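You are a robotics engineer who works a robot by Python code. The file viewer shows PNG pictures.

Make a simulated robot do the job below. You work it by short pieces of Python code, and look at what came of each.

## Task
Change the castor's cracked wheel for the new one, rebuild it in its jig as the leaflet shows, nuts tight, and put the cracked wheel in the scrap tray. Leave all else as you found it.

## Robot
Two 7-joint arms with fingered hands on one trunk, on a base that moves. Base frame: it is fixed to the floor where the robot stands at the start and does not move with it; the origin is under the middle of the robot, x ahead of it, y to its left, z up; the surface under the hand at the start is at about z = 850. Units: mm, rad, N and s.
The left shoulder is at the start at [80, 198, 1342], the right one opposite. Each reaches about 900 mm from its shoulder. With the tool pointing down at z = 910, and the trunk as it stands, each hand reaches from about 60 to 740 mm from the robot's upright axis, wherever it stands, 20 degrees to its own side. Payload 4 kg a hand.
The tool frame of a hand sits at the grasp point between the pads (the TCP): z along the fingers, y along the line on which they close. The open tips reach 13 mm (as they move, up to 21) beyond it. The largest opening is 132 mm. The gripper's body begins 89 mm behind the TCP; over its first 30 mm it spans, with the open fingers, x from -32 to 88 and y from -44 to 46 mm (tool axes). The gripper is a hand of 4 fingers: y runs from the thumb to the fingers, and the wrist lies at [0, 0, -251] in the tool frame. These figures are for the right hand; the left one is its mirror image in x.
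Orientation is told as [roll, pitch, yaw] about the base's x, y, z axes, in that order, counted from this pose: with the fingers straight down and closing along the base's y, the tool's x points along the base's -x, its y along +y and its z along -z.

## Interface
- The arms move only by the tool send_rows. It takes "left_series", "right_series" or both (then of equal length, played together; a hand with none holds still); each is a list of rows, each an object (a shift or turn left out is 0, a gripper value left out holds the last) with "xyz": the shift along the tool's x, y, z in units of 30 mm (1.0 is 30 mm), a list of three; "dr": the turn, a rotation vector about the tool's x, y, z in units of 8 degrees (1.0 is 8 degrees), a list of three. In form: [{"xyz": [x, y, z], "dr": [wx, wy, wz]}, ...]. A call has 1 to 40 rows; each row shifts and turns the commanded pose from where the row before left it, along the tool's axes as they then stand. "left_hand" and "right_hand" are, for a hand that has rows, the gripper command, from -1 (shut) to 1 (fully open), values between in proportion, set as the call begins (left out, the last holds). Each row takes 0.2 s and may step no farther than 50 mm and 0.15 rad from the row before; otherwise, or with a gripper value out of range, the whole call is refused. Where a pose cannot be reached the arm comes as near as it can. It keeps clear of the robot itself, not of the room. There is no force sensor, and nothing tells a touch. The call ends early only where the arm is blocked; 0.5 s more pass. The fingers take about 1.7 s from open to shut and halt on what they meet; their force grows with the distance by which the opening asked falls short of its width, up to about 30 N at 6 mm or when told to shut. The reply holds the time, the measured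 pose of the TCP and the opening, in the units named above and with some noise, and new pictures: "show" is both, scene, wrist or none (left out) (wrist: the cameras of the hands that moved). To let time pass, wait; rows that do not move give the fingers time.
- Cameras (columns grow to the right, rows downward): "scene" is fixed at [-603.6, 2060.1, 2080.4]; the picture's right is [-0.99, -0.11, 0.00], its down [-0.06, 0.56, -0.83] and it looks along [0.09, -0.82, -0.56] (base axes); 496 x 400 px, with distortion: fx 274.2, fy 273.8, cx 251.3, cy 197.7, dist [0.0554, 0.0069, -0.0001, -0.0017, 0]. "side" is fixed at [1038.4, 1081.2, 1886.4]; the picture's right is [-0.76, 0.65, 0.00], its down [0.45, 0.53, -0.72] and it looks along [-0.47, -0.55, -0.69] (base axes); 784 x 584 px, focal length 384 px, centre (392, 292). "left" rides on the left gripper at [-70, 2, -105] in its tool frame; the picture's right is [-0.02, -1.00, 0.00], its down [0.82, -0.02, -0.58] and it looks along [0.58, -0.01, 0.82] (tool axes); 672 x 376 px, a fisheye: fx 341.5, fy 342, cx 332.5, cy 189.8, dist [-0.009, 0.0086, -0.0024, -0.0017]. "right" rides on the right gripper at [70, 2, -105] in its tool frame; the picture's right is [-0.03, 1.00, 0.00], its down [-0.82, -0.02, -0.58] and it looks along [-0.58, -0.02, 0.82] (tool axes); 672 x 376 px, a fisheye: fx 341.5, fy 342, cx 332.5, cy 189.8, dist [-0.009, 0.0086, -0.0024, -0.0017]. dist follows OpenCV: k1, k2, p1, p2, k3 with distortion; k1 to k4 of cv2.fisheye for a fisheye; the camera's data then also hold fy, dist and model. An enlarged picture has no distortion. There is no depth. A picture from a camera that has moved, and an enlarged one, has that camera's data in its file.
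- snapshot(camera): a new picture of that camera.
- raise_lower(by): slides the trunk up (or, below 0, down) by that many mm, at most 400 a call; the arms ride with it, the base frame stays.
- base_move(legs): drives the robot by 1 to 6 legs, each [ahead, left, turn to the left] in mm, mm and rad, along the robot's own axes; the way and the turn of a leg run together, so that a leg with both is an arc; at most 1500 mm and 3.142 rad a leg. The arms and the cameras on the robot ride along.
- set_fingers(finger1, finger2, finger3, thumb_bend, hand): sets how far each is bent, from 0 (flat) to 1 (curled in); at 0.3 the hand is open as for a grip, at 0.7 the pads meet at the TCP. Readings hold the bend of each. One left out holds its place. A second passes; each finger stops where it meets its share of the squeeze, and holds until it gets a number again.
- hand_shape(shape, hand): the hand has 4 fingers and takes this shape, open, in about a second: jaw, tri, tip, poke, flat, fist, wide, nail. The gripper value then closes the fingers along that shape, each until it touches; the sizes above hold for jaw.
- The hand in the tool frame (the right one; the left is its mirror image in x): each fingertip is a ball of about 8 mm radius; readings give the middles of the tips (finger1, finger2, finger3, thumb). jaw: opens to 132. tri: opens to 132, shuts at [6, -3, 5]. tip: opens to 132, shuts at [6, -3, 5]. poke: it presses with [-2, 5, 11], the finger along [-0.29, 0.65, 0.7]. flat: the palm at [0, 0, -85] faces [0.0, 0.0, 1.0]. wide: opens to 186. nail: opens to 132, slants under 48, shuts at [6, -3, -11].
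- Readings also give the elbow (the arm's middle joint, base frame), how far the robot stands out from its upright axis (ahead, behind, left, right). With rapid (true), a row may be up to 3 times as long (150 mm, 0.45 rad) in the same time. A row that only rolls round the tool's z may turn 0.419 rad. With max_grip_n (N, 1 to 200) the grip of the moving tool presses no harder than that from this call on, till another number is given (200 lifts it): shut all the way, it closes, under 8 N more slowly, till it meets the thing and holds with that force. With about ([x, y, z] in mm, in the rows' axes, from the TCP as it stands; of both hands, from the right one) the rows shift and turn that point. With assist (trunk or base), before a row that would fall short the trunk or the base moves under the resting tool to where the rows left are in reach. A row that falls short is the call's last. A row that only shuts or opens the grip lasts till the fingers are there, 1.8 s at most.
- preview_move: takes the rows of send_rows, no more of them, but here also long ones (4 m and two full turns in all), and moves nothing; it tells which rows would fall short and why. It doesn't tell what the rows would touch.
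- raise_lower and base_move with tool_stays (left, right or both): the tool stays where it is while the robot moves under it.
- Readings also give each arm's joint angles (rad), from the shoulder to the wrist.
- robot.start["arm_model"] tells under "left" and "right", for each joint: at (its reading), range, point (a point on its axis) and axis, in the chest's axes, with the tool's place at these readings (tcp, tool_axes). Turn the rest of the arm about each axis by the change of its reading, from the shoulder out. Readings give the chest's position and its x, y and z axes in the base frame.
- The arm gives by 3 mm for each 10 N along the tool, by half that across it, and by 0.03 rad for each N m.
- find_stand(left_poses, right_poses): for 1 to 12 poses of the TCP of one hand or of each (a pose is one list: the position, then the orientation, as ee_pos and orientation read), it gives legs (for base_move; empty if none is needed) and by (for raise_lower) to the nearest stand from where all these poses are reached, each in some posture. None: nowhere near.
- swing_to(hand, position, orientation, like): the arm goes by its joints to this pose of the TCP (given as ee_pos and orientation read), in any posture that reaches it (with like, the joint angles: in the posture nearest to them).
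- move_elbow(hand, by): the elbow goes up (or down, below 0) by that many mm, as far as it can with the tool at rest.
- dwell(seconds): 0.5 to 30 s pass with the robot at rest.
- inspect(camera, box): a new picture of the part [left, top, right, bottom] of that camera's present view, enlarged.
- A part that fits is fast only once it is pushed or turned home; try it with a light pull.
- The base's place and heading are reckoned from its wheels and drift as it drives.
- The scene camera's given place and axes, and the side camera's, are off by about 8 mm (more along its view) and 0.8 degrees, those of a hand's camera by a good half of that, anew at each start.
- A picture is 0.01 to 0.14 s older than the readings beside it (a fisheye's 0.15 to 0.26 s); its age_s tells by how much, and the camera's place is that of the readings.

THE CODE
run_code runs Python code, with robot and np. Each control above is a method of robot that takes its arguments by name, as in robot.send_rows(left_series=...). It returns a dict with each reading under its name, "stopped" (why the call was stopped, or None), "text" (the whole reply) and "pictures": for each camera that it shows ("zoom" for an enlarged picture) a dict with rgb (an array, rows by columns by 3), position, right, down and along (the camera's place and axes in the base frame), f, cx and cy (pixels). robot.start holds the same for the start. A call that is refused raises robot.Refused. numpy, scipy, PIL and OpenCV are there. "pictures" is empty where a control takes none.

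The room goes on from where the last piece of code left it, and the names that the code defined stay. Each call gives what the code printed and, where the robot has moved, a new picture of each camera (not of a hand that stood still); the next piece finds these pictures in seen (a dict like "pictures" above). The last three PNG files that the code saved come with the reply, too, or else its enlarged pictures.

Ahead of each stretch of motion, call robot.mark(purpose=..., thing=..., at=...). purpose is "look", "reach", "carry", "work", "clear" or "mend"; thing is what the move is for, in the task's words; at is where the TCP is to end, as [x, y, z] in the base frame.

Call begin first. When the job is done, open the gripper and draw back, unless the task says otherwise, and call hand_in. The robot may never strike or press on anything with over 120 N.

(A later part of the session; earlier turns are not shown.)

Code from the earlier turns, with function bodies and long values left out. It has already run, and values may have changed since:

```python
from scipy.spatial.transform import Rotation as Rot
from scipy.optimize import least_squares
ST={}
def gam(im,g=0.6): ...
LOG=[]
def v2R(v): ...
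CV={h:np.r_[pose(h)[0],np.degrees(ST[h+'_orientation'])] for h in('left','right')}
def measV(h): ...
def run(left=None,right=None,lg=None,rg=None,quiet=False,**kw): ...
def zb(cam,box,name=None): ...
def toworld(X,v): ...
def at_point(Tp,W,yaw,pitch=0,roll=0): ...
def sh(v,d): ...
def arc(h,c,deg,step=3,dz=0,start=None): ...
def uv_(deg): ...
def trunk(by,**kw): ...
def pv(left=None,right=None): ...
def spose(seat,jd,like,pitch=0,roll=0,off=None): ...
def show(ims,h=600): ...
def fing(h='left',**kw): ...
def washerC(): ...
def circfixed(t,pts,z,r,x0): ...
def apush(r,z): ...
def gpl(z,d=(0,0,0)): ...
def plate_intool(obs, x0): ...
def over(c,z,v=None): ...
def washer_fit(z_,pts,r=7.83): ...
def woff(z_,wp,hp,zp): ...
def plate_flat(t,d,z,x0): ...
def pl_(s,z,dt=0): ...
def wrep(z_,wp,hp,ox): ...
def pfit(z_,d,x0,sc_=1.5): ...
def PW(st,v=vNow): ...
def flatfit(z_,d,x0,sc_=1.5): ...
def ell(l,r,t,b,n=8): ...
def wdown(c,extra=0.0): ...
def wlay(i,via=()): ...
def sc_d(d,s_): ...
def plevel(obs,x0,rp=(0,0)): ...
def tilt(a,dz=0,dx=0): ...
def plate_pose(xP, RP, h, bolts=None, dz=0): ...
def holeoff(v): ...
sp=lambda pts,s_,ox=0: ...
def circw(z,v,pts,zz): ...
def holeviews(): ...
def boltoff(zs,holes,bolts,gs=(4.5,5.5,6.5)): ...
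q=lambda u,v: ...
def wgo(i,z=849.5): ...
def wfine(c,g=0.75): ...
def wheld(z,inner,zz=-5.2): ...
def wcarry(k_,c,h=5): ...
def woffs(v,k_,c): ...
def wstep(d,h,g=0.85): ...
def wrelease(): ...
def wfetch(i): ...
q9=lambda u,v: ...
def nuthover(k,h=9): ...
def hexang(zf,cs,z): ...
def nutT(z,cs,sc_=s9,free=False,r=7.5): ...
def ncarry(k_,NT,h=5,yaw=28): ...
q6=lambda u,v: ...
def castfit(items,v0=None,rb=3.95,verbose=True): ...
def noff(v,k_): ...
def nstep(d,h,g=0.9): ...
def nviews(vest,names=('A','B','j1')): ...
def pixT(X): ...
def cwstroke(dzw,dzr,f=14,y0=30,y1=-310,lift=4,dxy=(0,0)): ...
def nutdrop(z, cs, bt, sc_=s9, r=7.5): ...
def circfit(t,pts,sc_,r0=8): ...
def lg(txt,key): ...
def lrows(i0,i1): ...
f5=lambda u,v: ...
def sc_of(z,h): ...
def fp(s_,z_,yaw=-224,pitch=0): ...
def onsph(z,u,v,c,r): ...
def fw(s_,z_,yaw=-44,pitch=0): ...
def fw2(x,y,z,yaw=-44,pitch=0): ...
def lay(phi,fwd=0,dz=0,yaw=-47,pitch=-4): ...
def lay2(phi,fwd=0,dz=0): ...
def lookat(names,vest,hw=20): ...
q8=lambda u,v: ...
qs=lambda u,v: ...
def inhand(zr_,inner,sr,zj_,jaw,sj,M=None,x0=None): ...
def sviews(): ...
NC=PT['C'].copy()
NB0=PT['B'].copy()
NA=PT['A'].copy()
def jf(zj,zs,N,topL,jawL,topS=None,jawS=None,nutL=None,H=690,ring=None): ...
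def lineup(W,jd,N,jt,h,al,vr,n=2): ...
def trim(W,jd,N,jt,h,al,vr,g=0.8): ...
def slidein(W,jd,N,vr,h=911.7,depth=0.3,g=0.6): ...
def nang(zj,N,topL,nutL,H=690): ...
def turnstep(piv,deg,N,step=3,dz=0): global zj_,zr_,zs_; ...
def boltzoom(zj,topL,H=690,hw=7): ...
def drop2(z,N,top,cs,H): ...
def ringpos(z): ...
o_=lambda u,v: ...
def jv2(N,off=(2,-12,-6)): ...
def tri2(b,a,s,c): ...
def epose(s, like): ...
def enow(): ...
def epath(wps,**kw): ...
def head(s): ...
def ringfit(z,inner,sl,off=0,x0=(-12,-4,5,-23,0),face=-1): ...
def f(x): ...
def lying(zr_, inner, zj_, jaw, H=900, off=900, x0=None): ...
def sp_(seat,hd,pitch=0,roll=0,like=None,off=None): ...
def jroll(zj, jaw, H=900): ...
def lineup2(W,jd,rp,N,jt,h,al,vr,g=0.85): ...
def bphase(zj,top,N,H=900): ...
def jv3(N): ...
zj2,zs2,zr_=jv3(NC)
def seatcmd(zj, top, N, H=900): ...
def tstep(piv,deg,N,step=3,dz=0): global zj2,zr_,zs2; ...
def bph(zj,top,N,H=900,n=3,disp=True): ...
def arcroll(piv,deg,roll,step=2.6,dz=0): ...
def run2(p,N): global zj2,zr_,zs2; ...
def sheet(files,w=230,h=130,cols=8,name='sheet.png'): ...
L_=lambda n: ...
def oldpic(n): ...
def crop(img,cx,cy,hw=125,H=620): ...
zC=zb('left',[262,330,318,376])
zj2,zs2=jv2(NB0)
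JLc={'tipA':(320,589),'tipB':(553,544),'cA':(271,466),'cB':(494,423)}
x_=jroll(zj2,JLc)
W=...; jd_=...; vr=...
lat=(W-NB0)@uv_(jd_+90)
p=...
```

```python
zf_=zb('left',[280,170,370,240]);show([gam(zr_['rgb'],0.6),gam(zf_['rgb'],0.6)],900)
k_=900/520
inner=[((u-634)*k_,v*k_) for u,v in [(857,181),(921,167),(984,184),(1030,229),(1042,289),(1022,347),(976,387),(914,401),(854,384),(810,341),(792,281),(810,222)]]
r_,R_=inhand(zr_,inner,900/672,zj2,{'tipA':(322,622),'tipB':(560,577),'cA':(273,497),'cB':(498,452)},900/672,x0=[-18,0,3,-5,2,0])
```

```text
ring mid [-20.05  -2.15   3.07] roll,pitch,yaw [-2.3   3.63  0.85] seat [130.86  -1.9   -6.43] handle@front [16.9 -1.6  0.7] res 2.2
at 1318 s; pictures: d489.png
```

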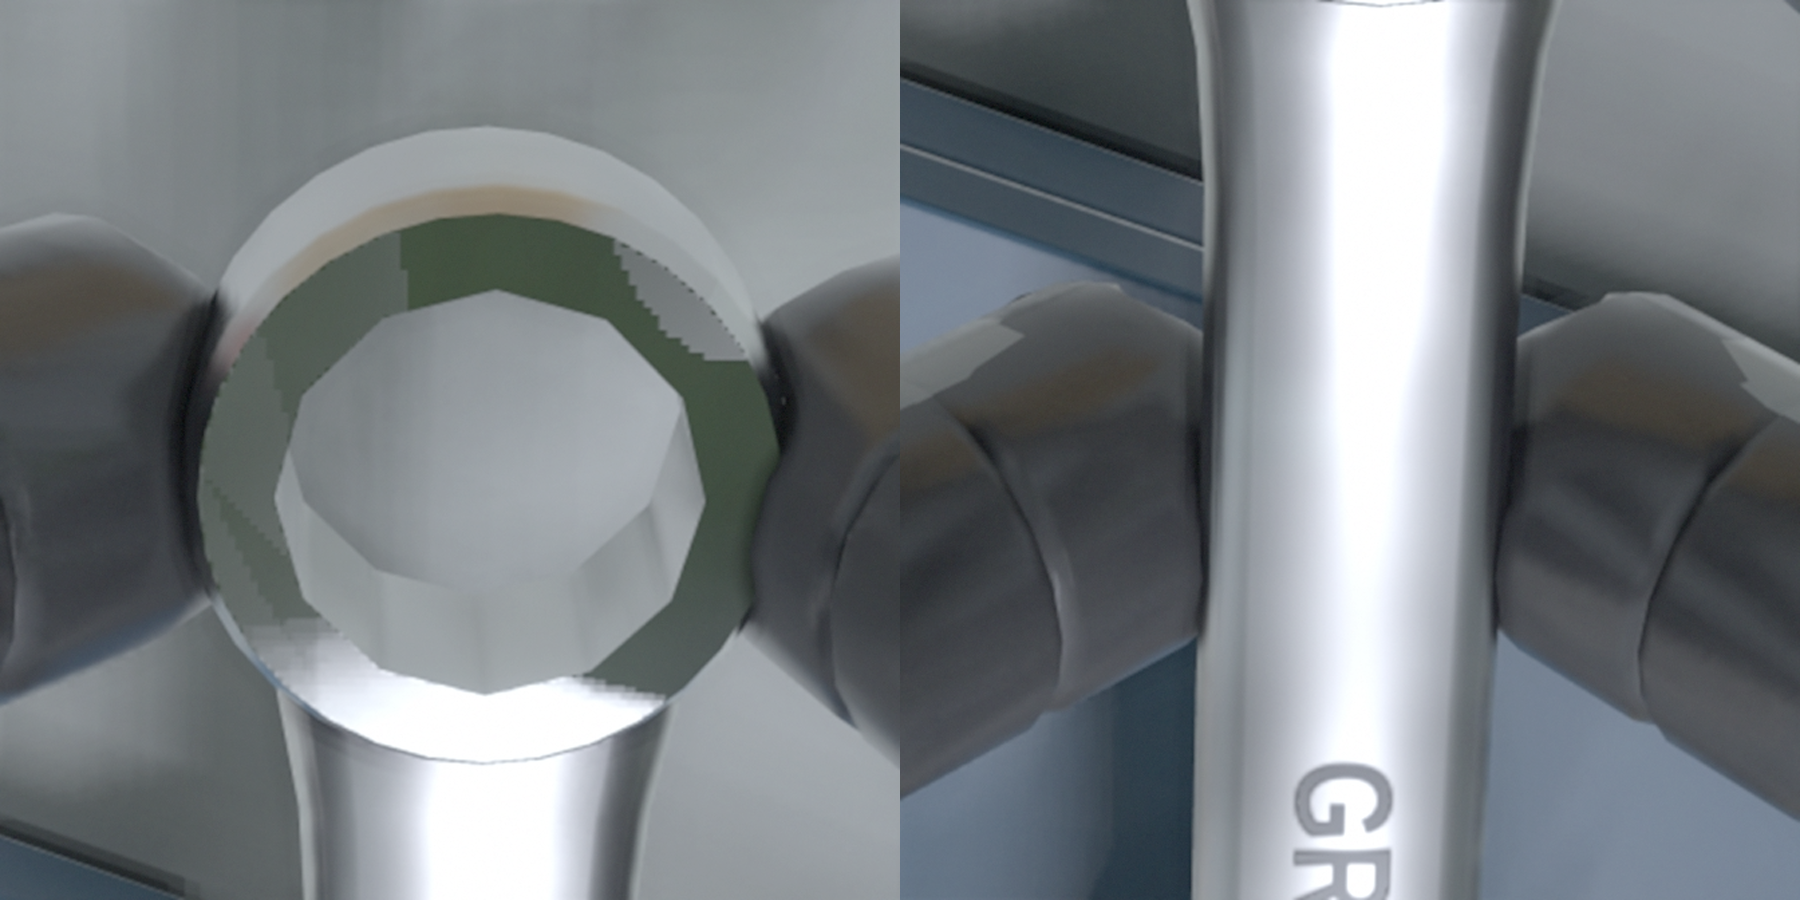

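```python
rT=r_.copy();c=CV['left'].copy();rw=toworld(rT,c);print(rw.round(1))
v=at_point(rT,np.r_[rw[:2],911.7],c[5],1.2,-3.5);print(v.round(1))
robot.mark(purpose='mend',thing='spanner (re-seat the fingers, jaw on nut B)',at=[float(a) for a in v[:3]])
fing(finger2=0.635,finger3=0.63)
run(left=[(c+v)/2,v,v]);zj2,zs2,zr_=jv3(NB0);show([gam(zr_['rgb'],0.6)],900)
```

```text
[725.8 128.1 914.1]
[720.7 147.6 915.1  -3.5   1.2 -68.6]
  1318.5 left [[-17.3, 15.7, 5.6], [18.2, 17.9, 5.5], [18.2, -19.8, 5.5], [-19.3, -16.1, 5.7]] err [-0.2 -1.7  0.5  0.2  0.2 -0.3]
1319.3 l cmd [720.7 147.6 915.1  -3.5   1.2 -68.6] err [ 0.62 -1.49 -0.85  0.12  0.4  -0.49] camerr [ 2.06 -0.53 -1.8   0.05  0.36 -0.3 ] w 15.7 q [-0.101, -0.227, 1.614, 0.483, 0.998, -2.515, 1.47] chestz 1268.1
[[-17.3, 15.7, 5.6], [18.2, 17.9, 5.5], [18.2, -19.8, 5.5], [-19.3, -16.1, 5.7]]
at 1319 s; pictures: scene, left, side, d490.png, d491.png, d492.png
```

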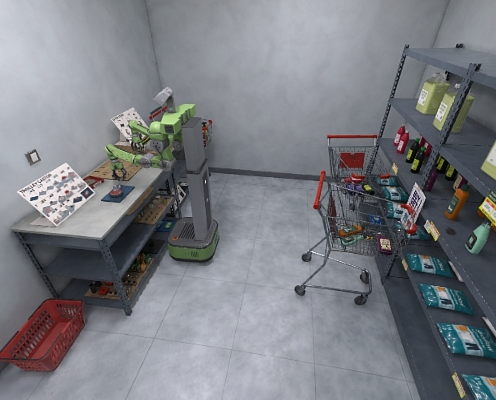

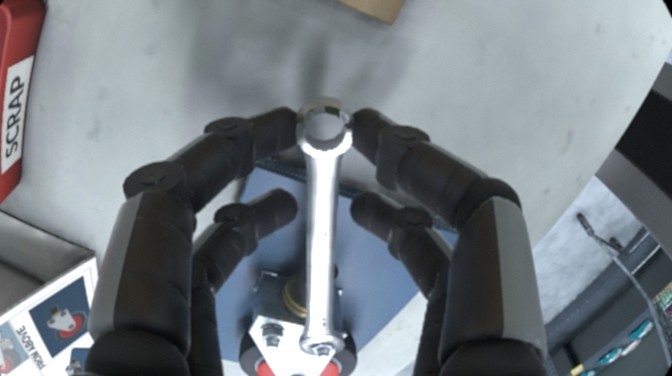

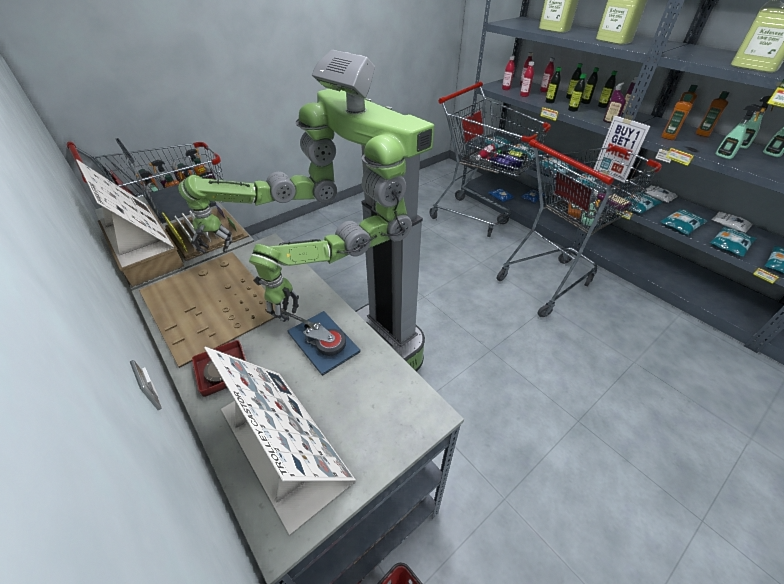

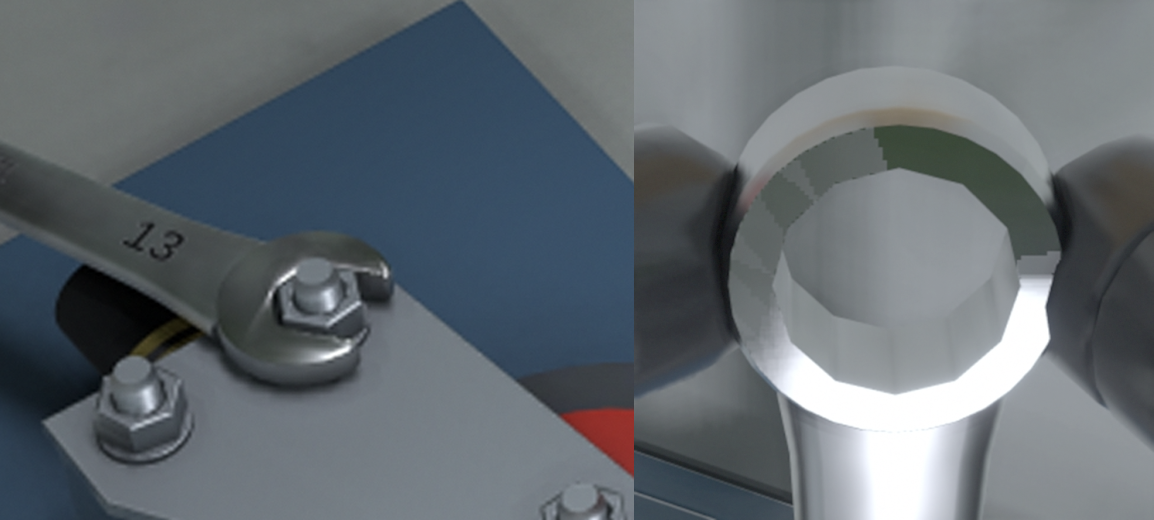

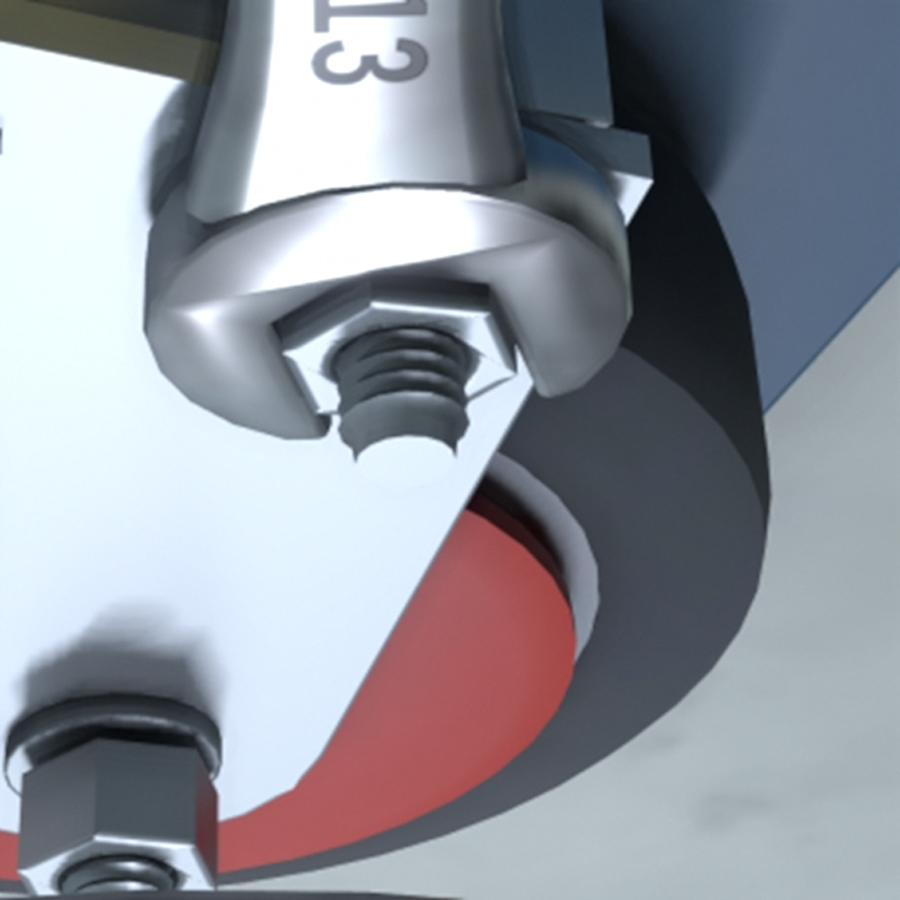

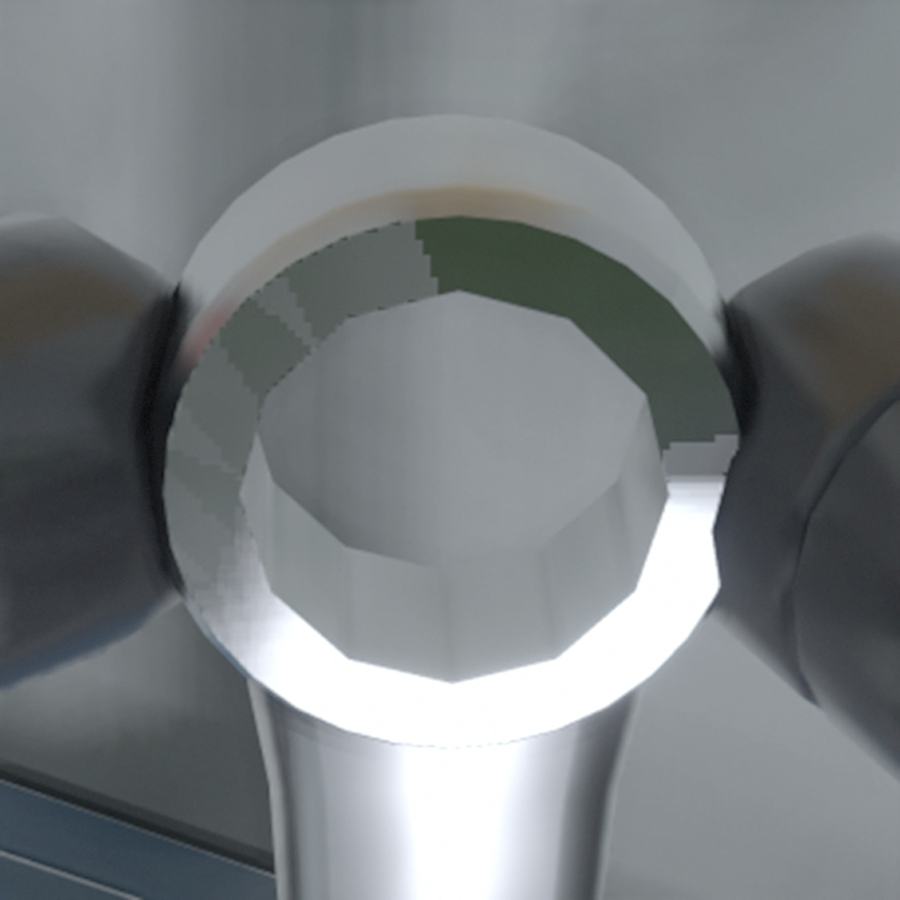

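```python
inner=[(347,318),(460,290),(571,317),(647,393),(668,495),(636,588),(556,658),(452,682),(348,658),(270,589),(239,496),(263,397)]
r_,R_=inhand(zr_,inner,900/672,zj2,{'tipA':(320,437),'tipB':(542,395),'cA':(273,323),'cB':(488,284)},900/672,x0=[-18,0,3,-3,0,0])
```

```text
ring mid [-20.2   -0.76   3.58] roll,pitch,yaw [-4.1  -0.14  0.64] seat [131.01  -1.05   4.09] handle@front [16.8 -0.3  3.7] res 2.8
at 1319 s; pictures: none, as the robot has not moved
```

```python
fing(finger2=0.696,finger3=0.689)
c=CV['left'].copy();Fp=np.array([17.5,-0.3,3.7]);fw=toworld(Fp,c)
v=at_point(Fp,fw,c[5],c[4]-3.8,c[3]);print(v.round(1))
fing(finger1=0.61,thumb_bend=0.605)
run(left=[(c+v)/2,v,v]);zj2,zs2,zr_=jv3(NB0);show([gam(zr_['rgb'],0.6)],900)
```

```text
1320.1 left [[-18.4, 13.2, 5.4], [17.6, 12.9, 6.4], [17.9, -13.9, 5.9], [-18.0, -16.8, 4.8]] err [ 0.8 -1.  -0.6  0.   0.3 -0.3]
[720.6 147.8 916.2  -3.5  -2.6 -68.6]
  1321.0 left [[-18.4, 22.5, 6.3], [17.6, 11.7, 6.1], [18.1, -12.2, 6.4], [-17.4, -24.8, 5.1]] err [ 1.2  0.1  0.1  0.2  0.4 -0.3]
1322.1 l cmd [720.6 147.8 916.2  -3.5  -2.6 -68.6] err [ 0.91 -0.43  0.29  0.29  0.14 -0.38] camerr [ 1.61 -0.52 -2.2   0.27  0.09 -0.29] w 31.1 q [-0.063, -0.272, 1.632, 0.529, 1.033, -2.478, 1.424] chestz 1268.1
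[[-18.4, 22.5, 6.3], [17.6, 11.7, 6.1], [18.7, -14.3, 6.1], [-17.2, -24.1, 6.3]]
at 1322 s; pictures: scene, left, side, d493.png, d494.png, d495.png
```

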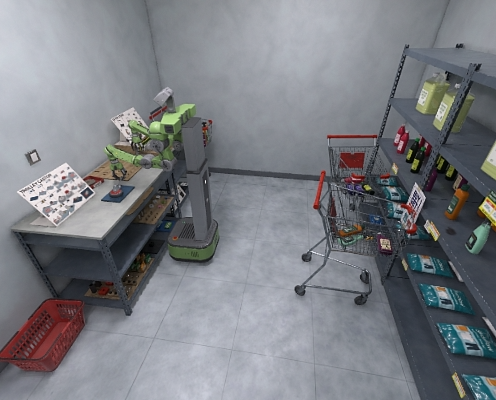

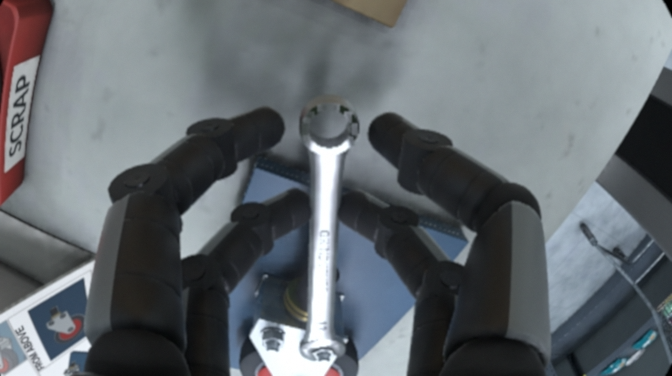

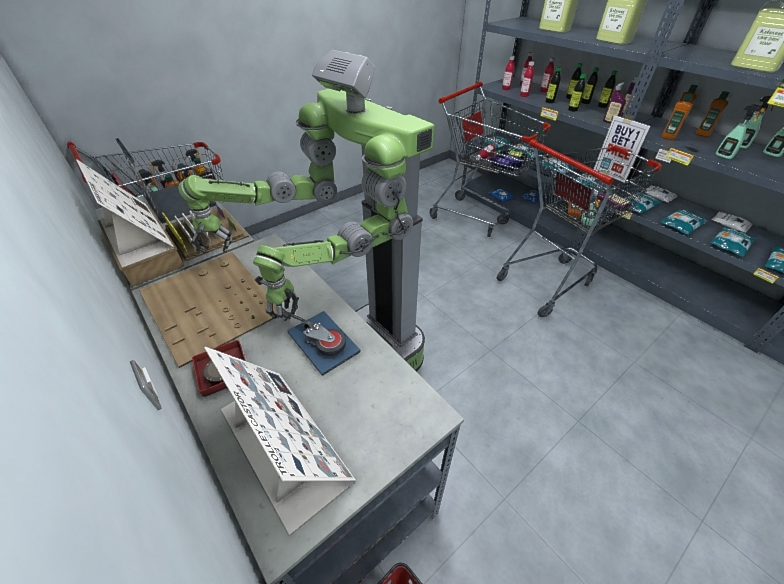

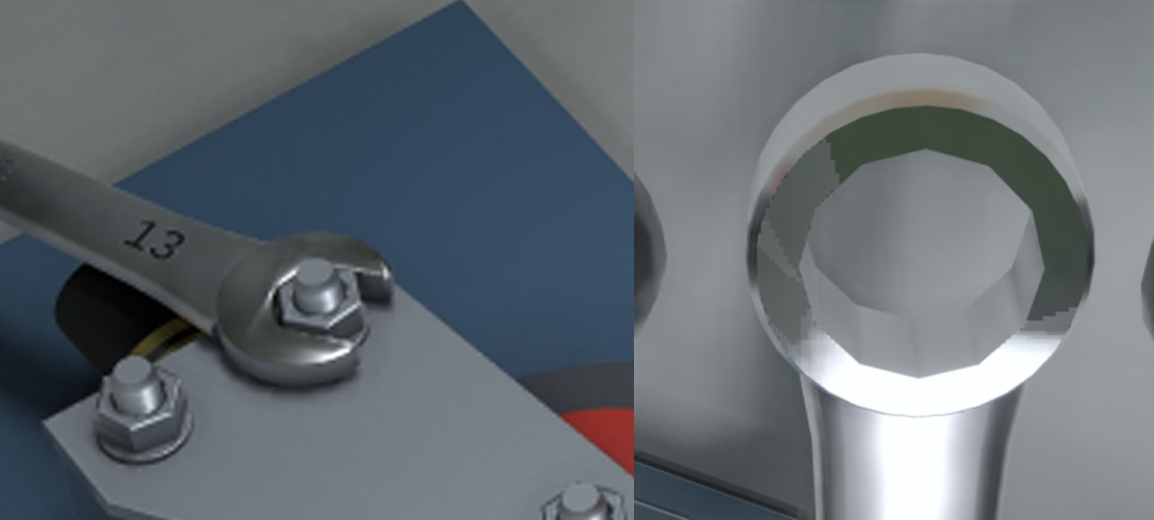

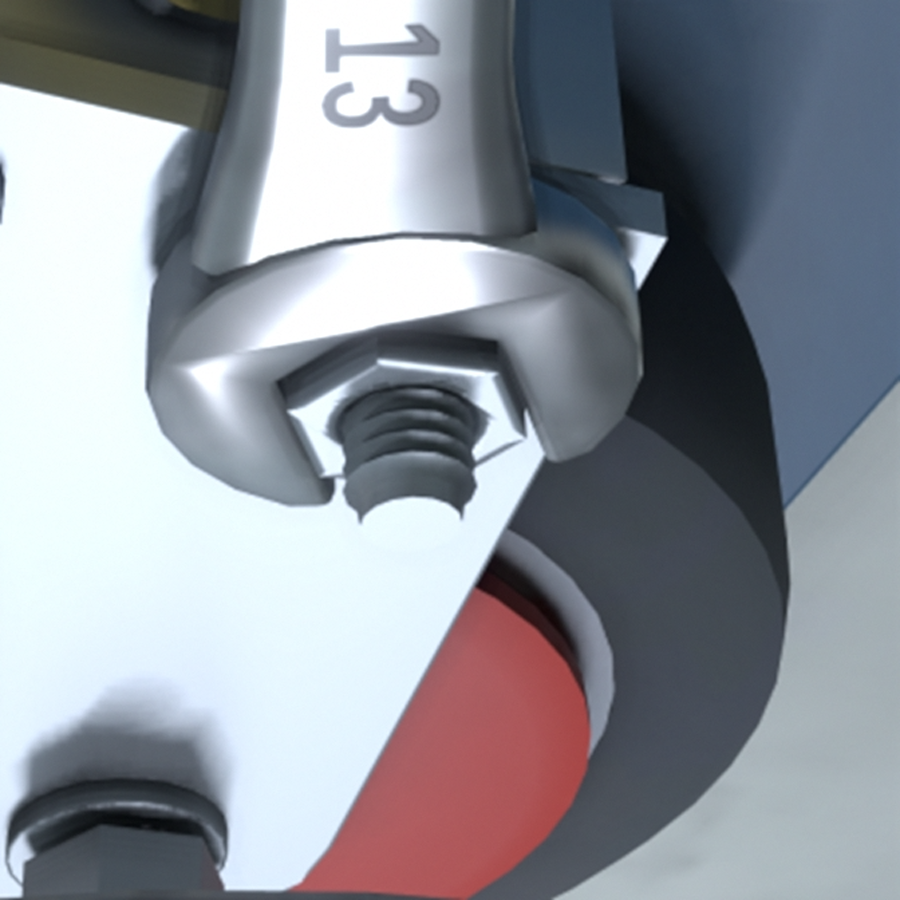

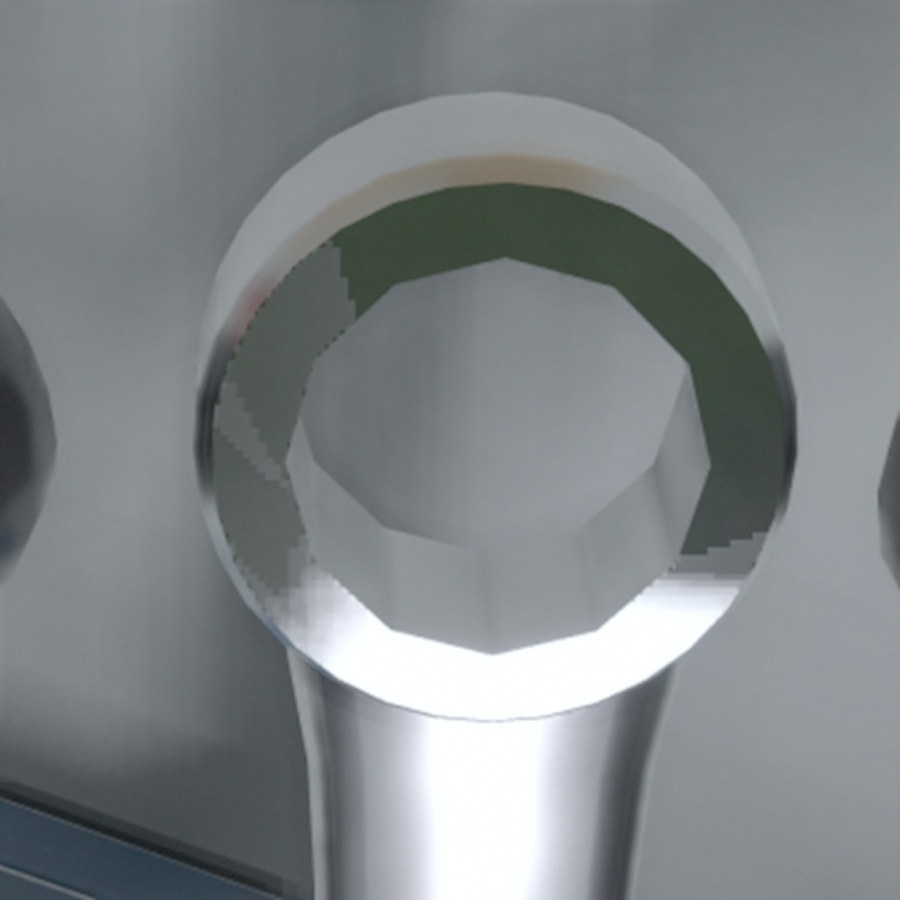

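```python
inner=[(393,285),(505,257),(616,286),(690,363),(711,465),(678,561),(598,631),(494,654),(391,629),(314,559),(285,462),(310,362)]
r_,R_=inhand(zr_,inner,900/672,zj2,{'tipA':(323,504),'tipB':(553,460),'cA':(277,382),'cB':(497,340)},900/672,x0=[-18,0,3,-3,0,0])
print(np.array(pixT([-17.2,-16.1,6.3])),np.array(pixT([-18.4,14.5,6.3])))
```

```text
ring mid [-20.61  -2.29   4.94] roll,pitch,yaw [-3.6   1.87  1.02] seat [130.52  -1.61   0.12] handle@front [16.4 -1.6  3.7] res 2.3
[366.331 133.46 ] [283.405 128.519]
at 1322 s; pictures: none, as the robot has not moved
```

```python
fing(finger1=0.677,thumb_bend=0.65)
rT=r_.copy();RT=R_.copy();zj2,zs2,zr_=jv3(NB0)
pivB=seatcmd(zj2,(411,522),NB0);print((NB0-pivB).round(1))
for deg,rl in ((-60,0),(-80,3),(-100,5),(-135,6)):
    p=arcroll(pivB,deg,rl,4);print(deg,rl,p[-1].round(1));pv(left=p)
```

```text
1322.9 left [[-18.1, 15.2, 6.4], [18.3, 11.7, 6.0], [18.0, -12.9, 5.7], [-18.4, -16.4, 5.9]] err [ 0.8 -0.4  0.4  0.3  0.3 -0.3]
[[-18.1, 15.2, 6.4], [18.3, 11.7, 6.0], [18.0, -12.9, 5.7], [-18.4, -16.4, 5.9]]
bolt top in tool [130.8  -2.6 -10.2] model [130.1  -2.2  -8.7]
[ 2.   1.3 -0.1]
-60 0 [ 590.6  165.5  916.2   -3.5   -2.6 -128.6]
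left hand would fall short: row 14 (row 14: joint 3, 6 at its end (1 is at the shoulder); short by 10.0 mm and 0.07 rad; the last pose is in reach with the trunk moved by 50.0 mm; with assist the robot looks for a place from which the rows are in reach)
-80 3 [ 559.9  199.4  916.3   -0.5   -2.7 -148.7]
every row is in reach
-100 5 [ 542.6  241.7  916.4    1.5   -2.7 -168.8]
left hand would fall short: row 22, 23, 24, 25 (row 22: the arm would meet the robot's body; short by 8.0 mm and 0.07 rad; the last pose is in reach with the trunk moved by 100.0 mm; with assist the robot looks for a place from which the rows are in reach)
-135 6 [ 550.1  320.3  916.4    2.5   -2.7 -203.8]
left hand would fall short: row 22, 23, 24, 25, 26, 27, 28, 29, 30, 31, 32, 33, 34 (row 22: the arm would meet the robot's body; short by 5.0 mm and 0.035 rad; the last pose is in reach with the trunk moved by 100.0 mm; with assist the robot looks for a place from which the rows are in reach)
at 1323 s; pictures: scene, left, side, d496.png, d497.png
```

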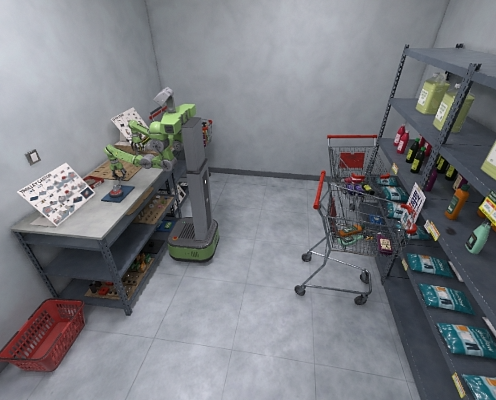

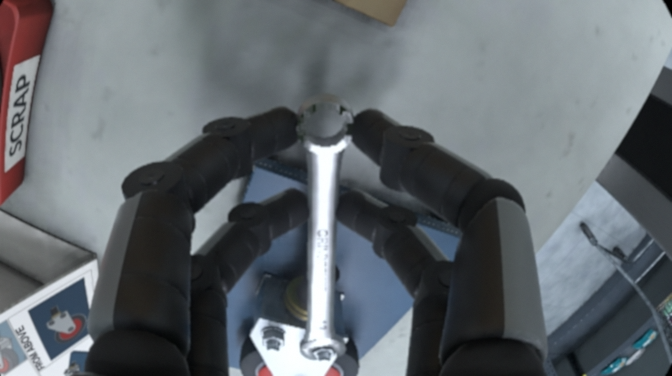

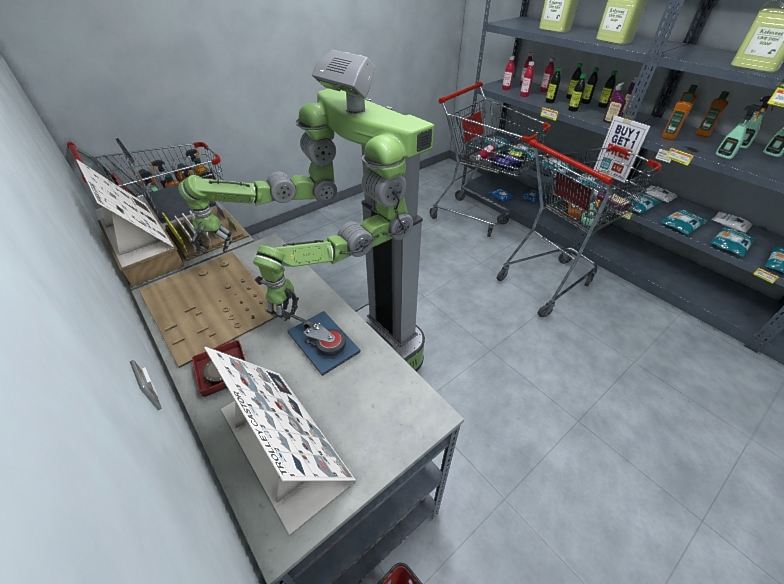

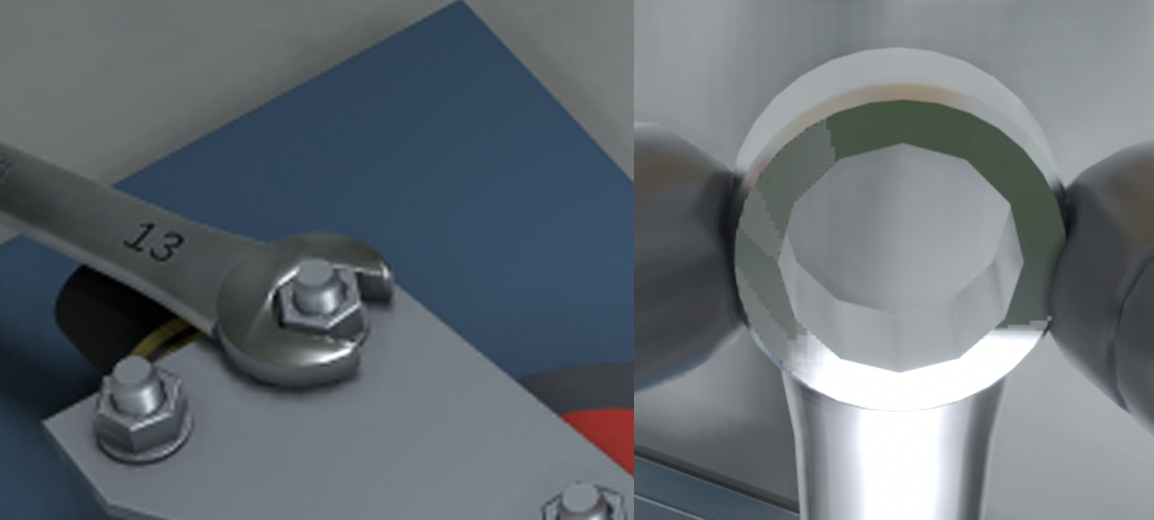

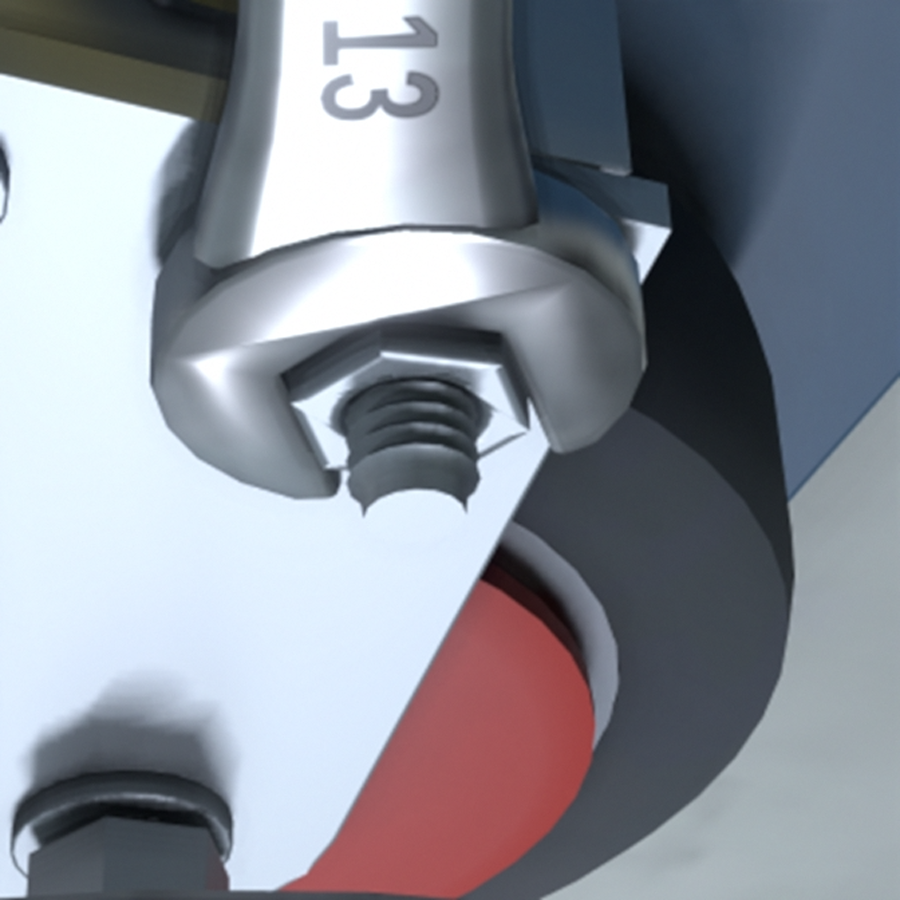

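```python
v=sh(CV['left'],-2.5*uv_(124.6)+[0,0,1.3])
robot.mark(purpose='work',thing='nut B (trunk up for one long stroke)',at=[float(a) for a in v[:3]])
run(left=[v]);trunk(105,tool_stays='left');print(ST['left_fingertips'])
zj2,zs2,zr_=jv3(NB0)
```

```text
1323.6 l cmd [722.  145.8 917.5  -3.5  -2.6 -68.6] err [ 0.99 -0.67 -1.31  0.23  0.31 -0.32] camerr [ 2.99  0.2  -0.81  0.21  0.16 -0.24] w 16.3 q [-0.068, -0.264, 1.632, 0.52, 1.035, -2.48, 1.429] chestz 1268.1
1325.4 l cmd [722.  145.8 917.5  -3.5  -2.6 -68.6] err [ 0.69  0.23 -1.31  0.29  0.25 -0.49] camerr [ 1.09  0.15 -1.9   0.23  0.08 -0.36] w 15.8 q [-0.066, -0.269, 1.611, 0.538, 1.021, -2.461, 1.414] chestz 1274.3
1325.4 r cmd [ 770. -290. 1070.    0.    4.  235.] err [  2.    -4.   -89.1   -0.34   0.3    0.21] camerr [  1.99  -4.66 -88.45  -0.41   0.23   0.29] w 61.3 q [0.222, 0.061, 1.616, 0.251, 1.021, -2.449, 1.351] chestz 1274.3
moved 6.2000000000000455 None
[[-18.2, 13.0, 5.6], [18.1, 11.8, 5.1], [17.8, -14.3, 6.7], [-18.0, -16.8, 6.2]]
[[-18.2, 13.0, 5.6], [18.1, 11.8, 5.1], [17.8, -14.3, 6.7], [-18.0, -16.8, 6.2]]
at 1325 s; pictures: scene, right, side, d498.png, d499.png
```

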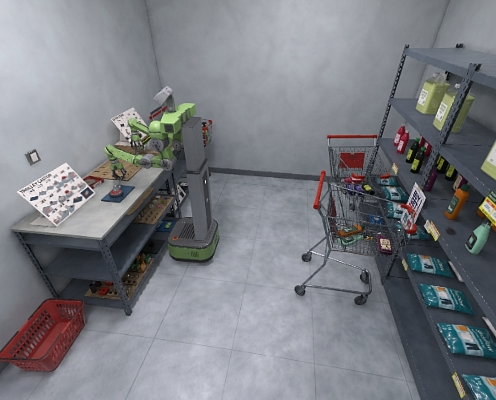

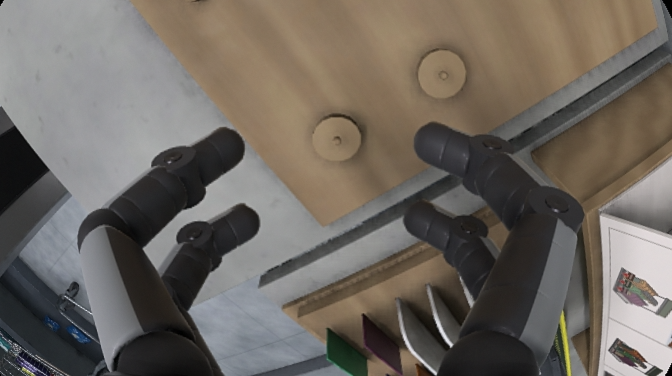

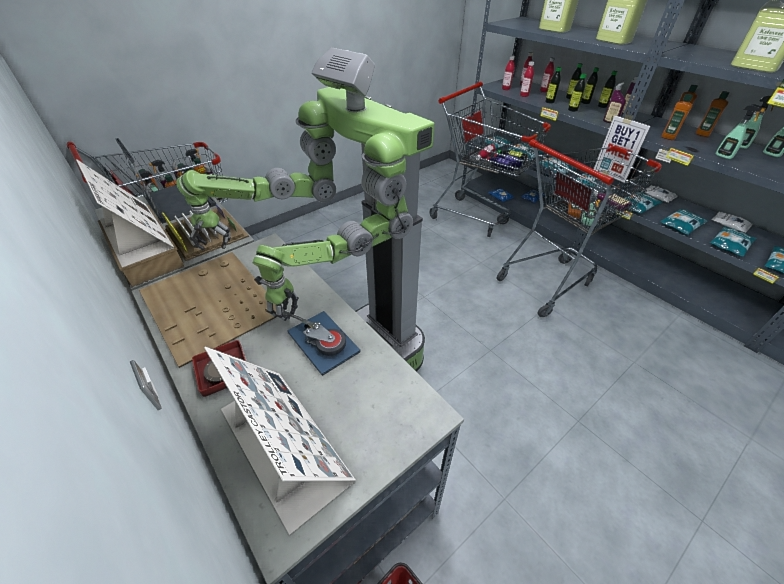

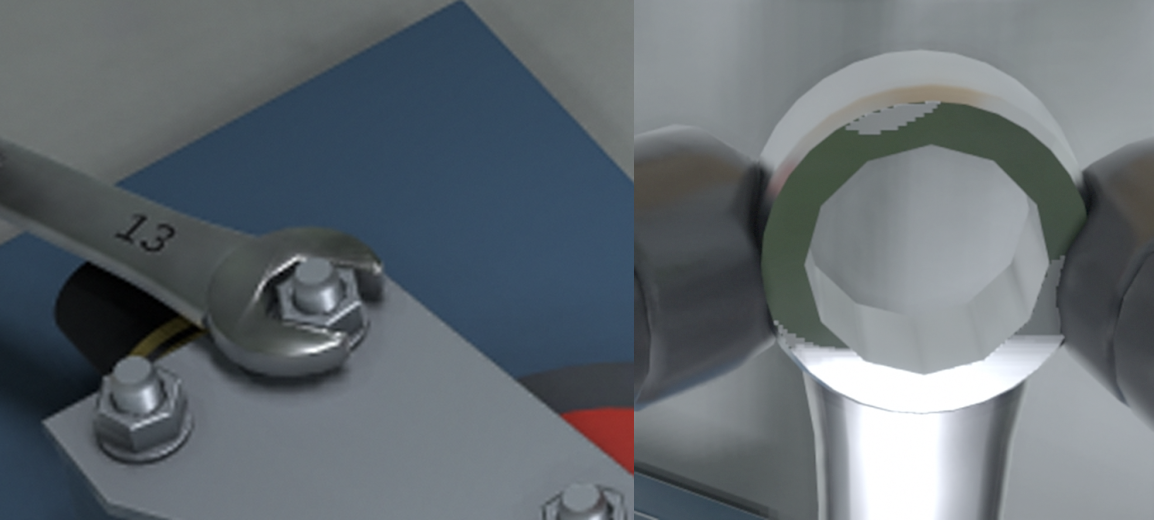

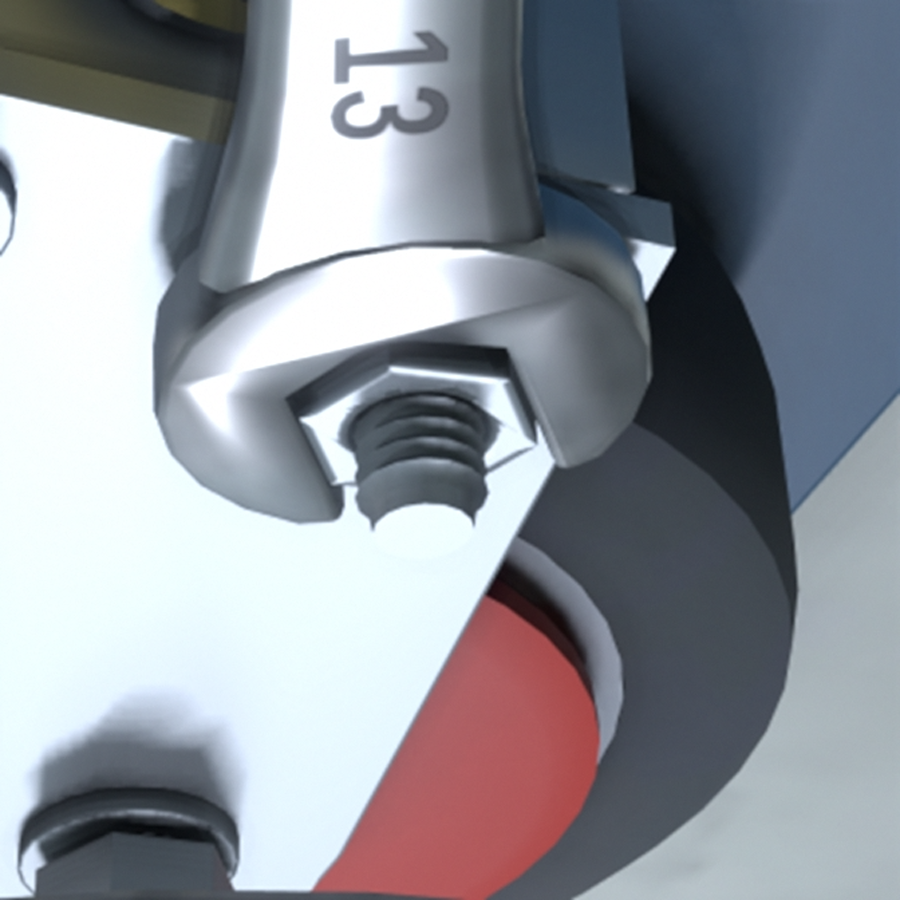

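```python
print(LOG[-1]);CV['right']=measV('right');CV['right'][5]%=360;print(CV['right'])
am=robot.start['arm_model']['left'];print([ (j['range']) for j in am['joints']] if 'joints' in am else am)
```

```text
time_s: 1325.4
left_ee_pos: [722.7, 146.0, 916.2]
left_orientation: [-0.056, -0.041, -1.206]
left_grip_width: 15.8
left_shape: fingers
left_bend: [0.67, 0.68, 0.66, 0.66]
left_fingertips: [[-18.2, 13.0, 5.6], [18.1, 11.8, 5.1], [17.8, -14.3, 6.7], [-18.0, -16.8, 6.2]]
left_joint angles: [-0.066, -0.269, 1.611, 0.538, 1.021, -2.461, 1.414]
left_elbow: [429.9, 184.8, 1110.6]
right_ee_pos: [772.0, -294.0, 980.9]
right_orientation: [-0.006, 0.075, -2.178]
right_grip_width: 61.3
right_shape: nail
right_bend: [0.52, 0.52, 0.52, 0.4]
right_fingertips: [[18.5, 38.4, -1.6], [-18.0, 38.7, -2.0], [-18.1, -39.2, -2.0], [18.8, -39.2, -1.5]]
right_joint angles: [0.222, 0.061, 1.616, 0.251, 1.021, -2.449, 1.351]
right_elbow: [467.1, -244.5, 1159.9]
right hand out of reach, approached as far as the arm can: row 1
trunk travel left (down, up): [-684.0, 156.0]
robot x, y, heading: [223.8, -7.2, -0.011]
stands out: [629.0, 275.0, 275.0, 364.0]
chest position: [223.7, -4.4, 1274.3]
chest axes: [[1.0, -0.0042, -0.0025], [0.0042, 1.0, 0.0003], [0.0025, -0.0003, 1.0]]
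[ 772.    -294.     980.9     -0.344    4.297  235.21 ]
{'at': [0.4379, -0.59359, 1.66452, 0.97546, 1.23395, -2.79514, 2.36667], 'range': [[-1.8675, 1.8675], [-1.15192, 2.16421], [-0.45379, 1.65806], [0.03491, 2.56563], [-2.86234, 2.86234], [-2.86234, 2.86234], [-3.00197, 3.00197]], 'point': [[76.3, 196.2, 100.6], [76.5, 196.3, 0.5], [-8.2, 156.6, -139.0], [141.1, 226.5, -187.4], [234.6, 270.3, -174.4], [401.4, 348.4, -78.9], [401.8, 348.6, -148.9]], 'axis': [[-0.0026, -0.0009, 1.0], [0.424, -0.9057, 0.0003], [0.424, -0.9057, 0.0003], [0.424, -0.9057, 0.0003], [-0.8039, -0.3765, -0.4603], [-0.6216, -0.6068, 0.4954], [-0.0053, -0.0025, 1.0]], 'slides': [False, False, False, False, False, False, False], 'tcp': [402.8, 349.0, -330.2], 'tool_axes': [[-1.0, 0.0004, -0.0053], [0.0004, 1.0, 0.0025], [0.0053, 0.0025, -1.0]]}
at 1325 s; pictures: none, as the robot has not moved
```

```python
AM=robot.start['arm_model']
def fk(h,q_):
    m=AM[h];p=np.array(m['tcp'],float);R=np.array(m['tool_axes'],float).T;pts=[np.array(a,float) for a in m['point']]
    for i in range(6,-1,-1):
        D=Rot.from_rotvec(np.array(m['axis'][i])/np.linalg.norm(m['axis'][i])*(q_[i]-m['at'][i])).as_matrix();c_=np.array(m['point'][i],float)
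        p=c_+D@(p-c_);R=D@R
        for j in range(i+1,7): pts[j]=c_+D@(pts[j]-c_)
    return p,R,pts
Cp=np.array(ST['chest position']);Ca=np.array(ST['chest axes']).T
p_,R_2,pts=fk('left',ST['left_joint angles']);print((Cp+Ca@p_).round(1),ST['left_ee_pos'],(Cp+Ca@pts[3]).round(0),ST['left_elbow'],np.abs(Ca@R_2-v2R(measV('left'))).max().round(3))
def ikq(h,v,q0,dz=0):
    lo,hi=np.array(AM[h]['range']).T;mid=(lo+hi)/2
    def f(q_):
        p,R,_=fk(h,q_);return np.r_[(Cp+[0,0,dz]+Ca@p-v[:3]),300*Rot.from_matrix(Ca@R@v2R(v).T).as_rotvec(),0.5*(q_-q0),0.05*((q_-mid)/(hi-lo)*2)**4*10]
    r=least_squares(f,np.clip(q0,lo+1e-3,hi-1e-3),bounds=(lo,hi));return r.x,np.abs(r.fun[:6]).max()
def trace(h,p,dz=0,q0=None,every=1):
    q_=np.array(ST[h+'_joint angles']) if q0 is None else q0
    for i,v in enumerate(p):
        q_,e=ikq(h,v,q_,dz)
        if i%every==0 or i==len(p)-1: print(v[[0,1,5]].round(0),q_.round(2),'e',e.round(1),'elbow',(Cp+[0,0,dz]+Ca@fk(h,q_)[2][3]).round(0))
    return q_
for dz in (0,100):
    print('dz',dz);pB=arc('left',NB0-[1,0,0],-145,10);q_=trace('left',pB,dz,every=2)
    pA=[spose(np.r_[NA[:2],912],jd,pB[-1]) for jd in np.arange(-3,-140,-20)]
    for i in range(1,len(pA)): pA[i][5]=pA[i-1][5]-20
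    trace('left',pA,dz,q0=q_)
```

```text
[720.  146.8 917.6] [722.7, 146.0, 916.2] [ 428.  183. 1110.] [429.9, 184.8, 1110.6] 0.004
dz 0
[700. 139. -78.] [-0.09 -0.32  1.53  0.74  1.17 -2.64  1.42] e 0.0 elbow [ 417.  181. 1089.]
[655. 137. -98.] [-0.12 -0.52  1.57  0.94  1.31 -2.82  1.27] e 0.0 elbow [ 381.  182. 1077.]
[ 612.  150. -117.] [-0.11 -0.76  1.66  1.09  1.32 -2.86  0.95] e 0.5 elbow [ 339.  187. 1076.]
[ 576.  177. -136.] [-0.06 -0.96  1.66  1.29  1.29 -2.86  0.55] e 2.9 elbow [ 300.  192. 1073.]
[ 550.  214. -156.] [ 0.05 -1.08  1.66  1.42  1.25 -2.86  0.08] e 0.1 elbow [ 274.  191. 1075.]
[ 538.  257. -175.] [ 0.21 -1.08  1.59  1.52  1.22 -2.86 -0.42] e 0.0 elbow [ 267.  185. 1067.]
[ 541.  302. -194.] [ 0.36 -0.98  1.53  1.52  1.21 -2.86 -0.92] e 0.0 elbow [ 281.  184. 1056.]
[ 559.  344. -214.] [ 0.48 -0.83  1.49  1.42  1.17 -2.81 -1.42] e 0.0 elbow [ 307.  195. 1051.]
[ 540.  375. -196.] [ 0.61 -0.84  1.5   1.4   1.14 -2.77 -1.28] e 0.0 elbow [ 307.  196. 1053.]
[ 560.  416. -216.] [ 0.69 -0.64  1.44  1.28  1.13 -2.74 -1.73] e 0.0 elbow [ 336.  220. 1048.]
[ 592.  448. -236.] [ 0.71 -0.43  1.36  1.14  1.11 -2.68 -2.14] e 0.0 elbow [ 366.  248. 1051.]
[ 633.  466. -256.] [ 0.69 -0.22  1.25  1.02  1.08 -2.62 -2.51] e 0.0 elbow [ 398.  272. 1056.]
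[ 679.  470. -276.] [ 0.65 -0.01  1.08  0.97  1.1  -2.61 -2.82] e 0.0 elbow [ 432.  290. 1058.]
[ 722.  457. -296.] [ 0.59  0.23  0.75  1.09  1.21 -2.72 -3.  ] e 0.0 elbow [ 467.  301. 1049.]
[ 759.  431. -316.] [ 0.48  0.46  0.38  1.28  1.36 -2.86 -3.  ] e 29.4 elbow [ 500.  294. 1038.]
dz 100
[700. 139. -78.] [-0.09 -0.33  1.32  0.74  0.85 -2.22  1.1 ] e 0.0 elbow [ 407.  182. 1155.]
[655. 137. -98.] [-0.12 -0.5   1.32  0.96  0.91 -2.33  0.86] e 0.0 elbow [ 368.  184. 1140.]
[ 612.  150. -117.] [-0.11 -0.66  1.31  1.17  0.95 -2.42  0.57] e 0.0 elbow [ 328.  189. 1129.]
[ 576.  177. -136.] [-0.06 -0.78  1.25  1.37  0.95 -2.47  0.21] e 0.0 elbow [ 291.  193. 1122.]
[ 550.  214. -156.] [ 0.05 -0.83  1.16  1.54  0.94 -2.5  -0.22] e 0.0 elbow [ 265.  190. 1114.]
[ 538.  257. -175.] [ 0.21 -0.82  1.06  1.64  0.92 -2.5  -0.72] e 0.0 elbow [ 256.  183. 1106.]
[ 541.  302. -194.] [ 0.36 -0.75  1.02  1.65  0.88 -2.47 -1.24] e 0.0 elbow [ 268.  180. 1099.]
[ 559.  344. -214.] [ 0.48 -0.65  1.02  1.55  0.85 -2.42 -1.73] e 0.0 elbow [ 294.  188. 1097.]
[ 540.  375. -196.] [ 0.61 -0.68  1.07  1.5   0.83 -2.38 -1.59] e 0.0 elbow [ 295.  188. 1102.]
[ 560.  416. -216.] [ 0.68 -0.52  1.02  1.41  0.83 -2.35 -2.03] e 0.0 elbow [ 323.  210. 1099.]
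[ 592.  448. -236.] [ 0.71 -0.33  0.94  1.3   0.84 -2.33 -2.41] e 0.0 elbow [ 355.  238. 1099.]
[ 633.  466. -256.] [ 0.69 -0.12  0.8   1.23  0.85 -2.32 -2.74] e 0.0 elbow [ 388.  264. 1100.]
[ 679.  470. -276.] [ 0.65  0.17  0.43  1.33  0.91 -2.37 -3.  ] e 0.0 elbow [ 424.  284. 1092.]
[ 722.  457. -296.] [ 0.57  0.59 -0.21  1.63  1.15 -2.66 -3.  ] e 22.8 elbow [ 460.  293. 1092.]
[ 759.  431. -316.] [ 0.47  0.64 -0.21  1.6   1.35 -2.86 -3.  ] e 41.0 elbow [ 482.  284. 1103.]
at 1325 s; pictures: none, as the robot has not moved
```

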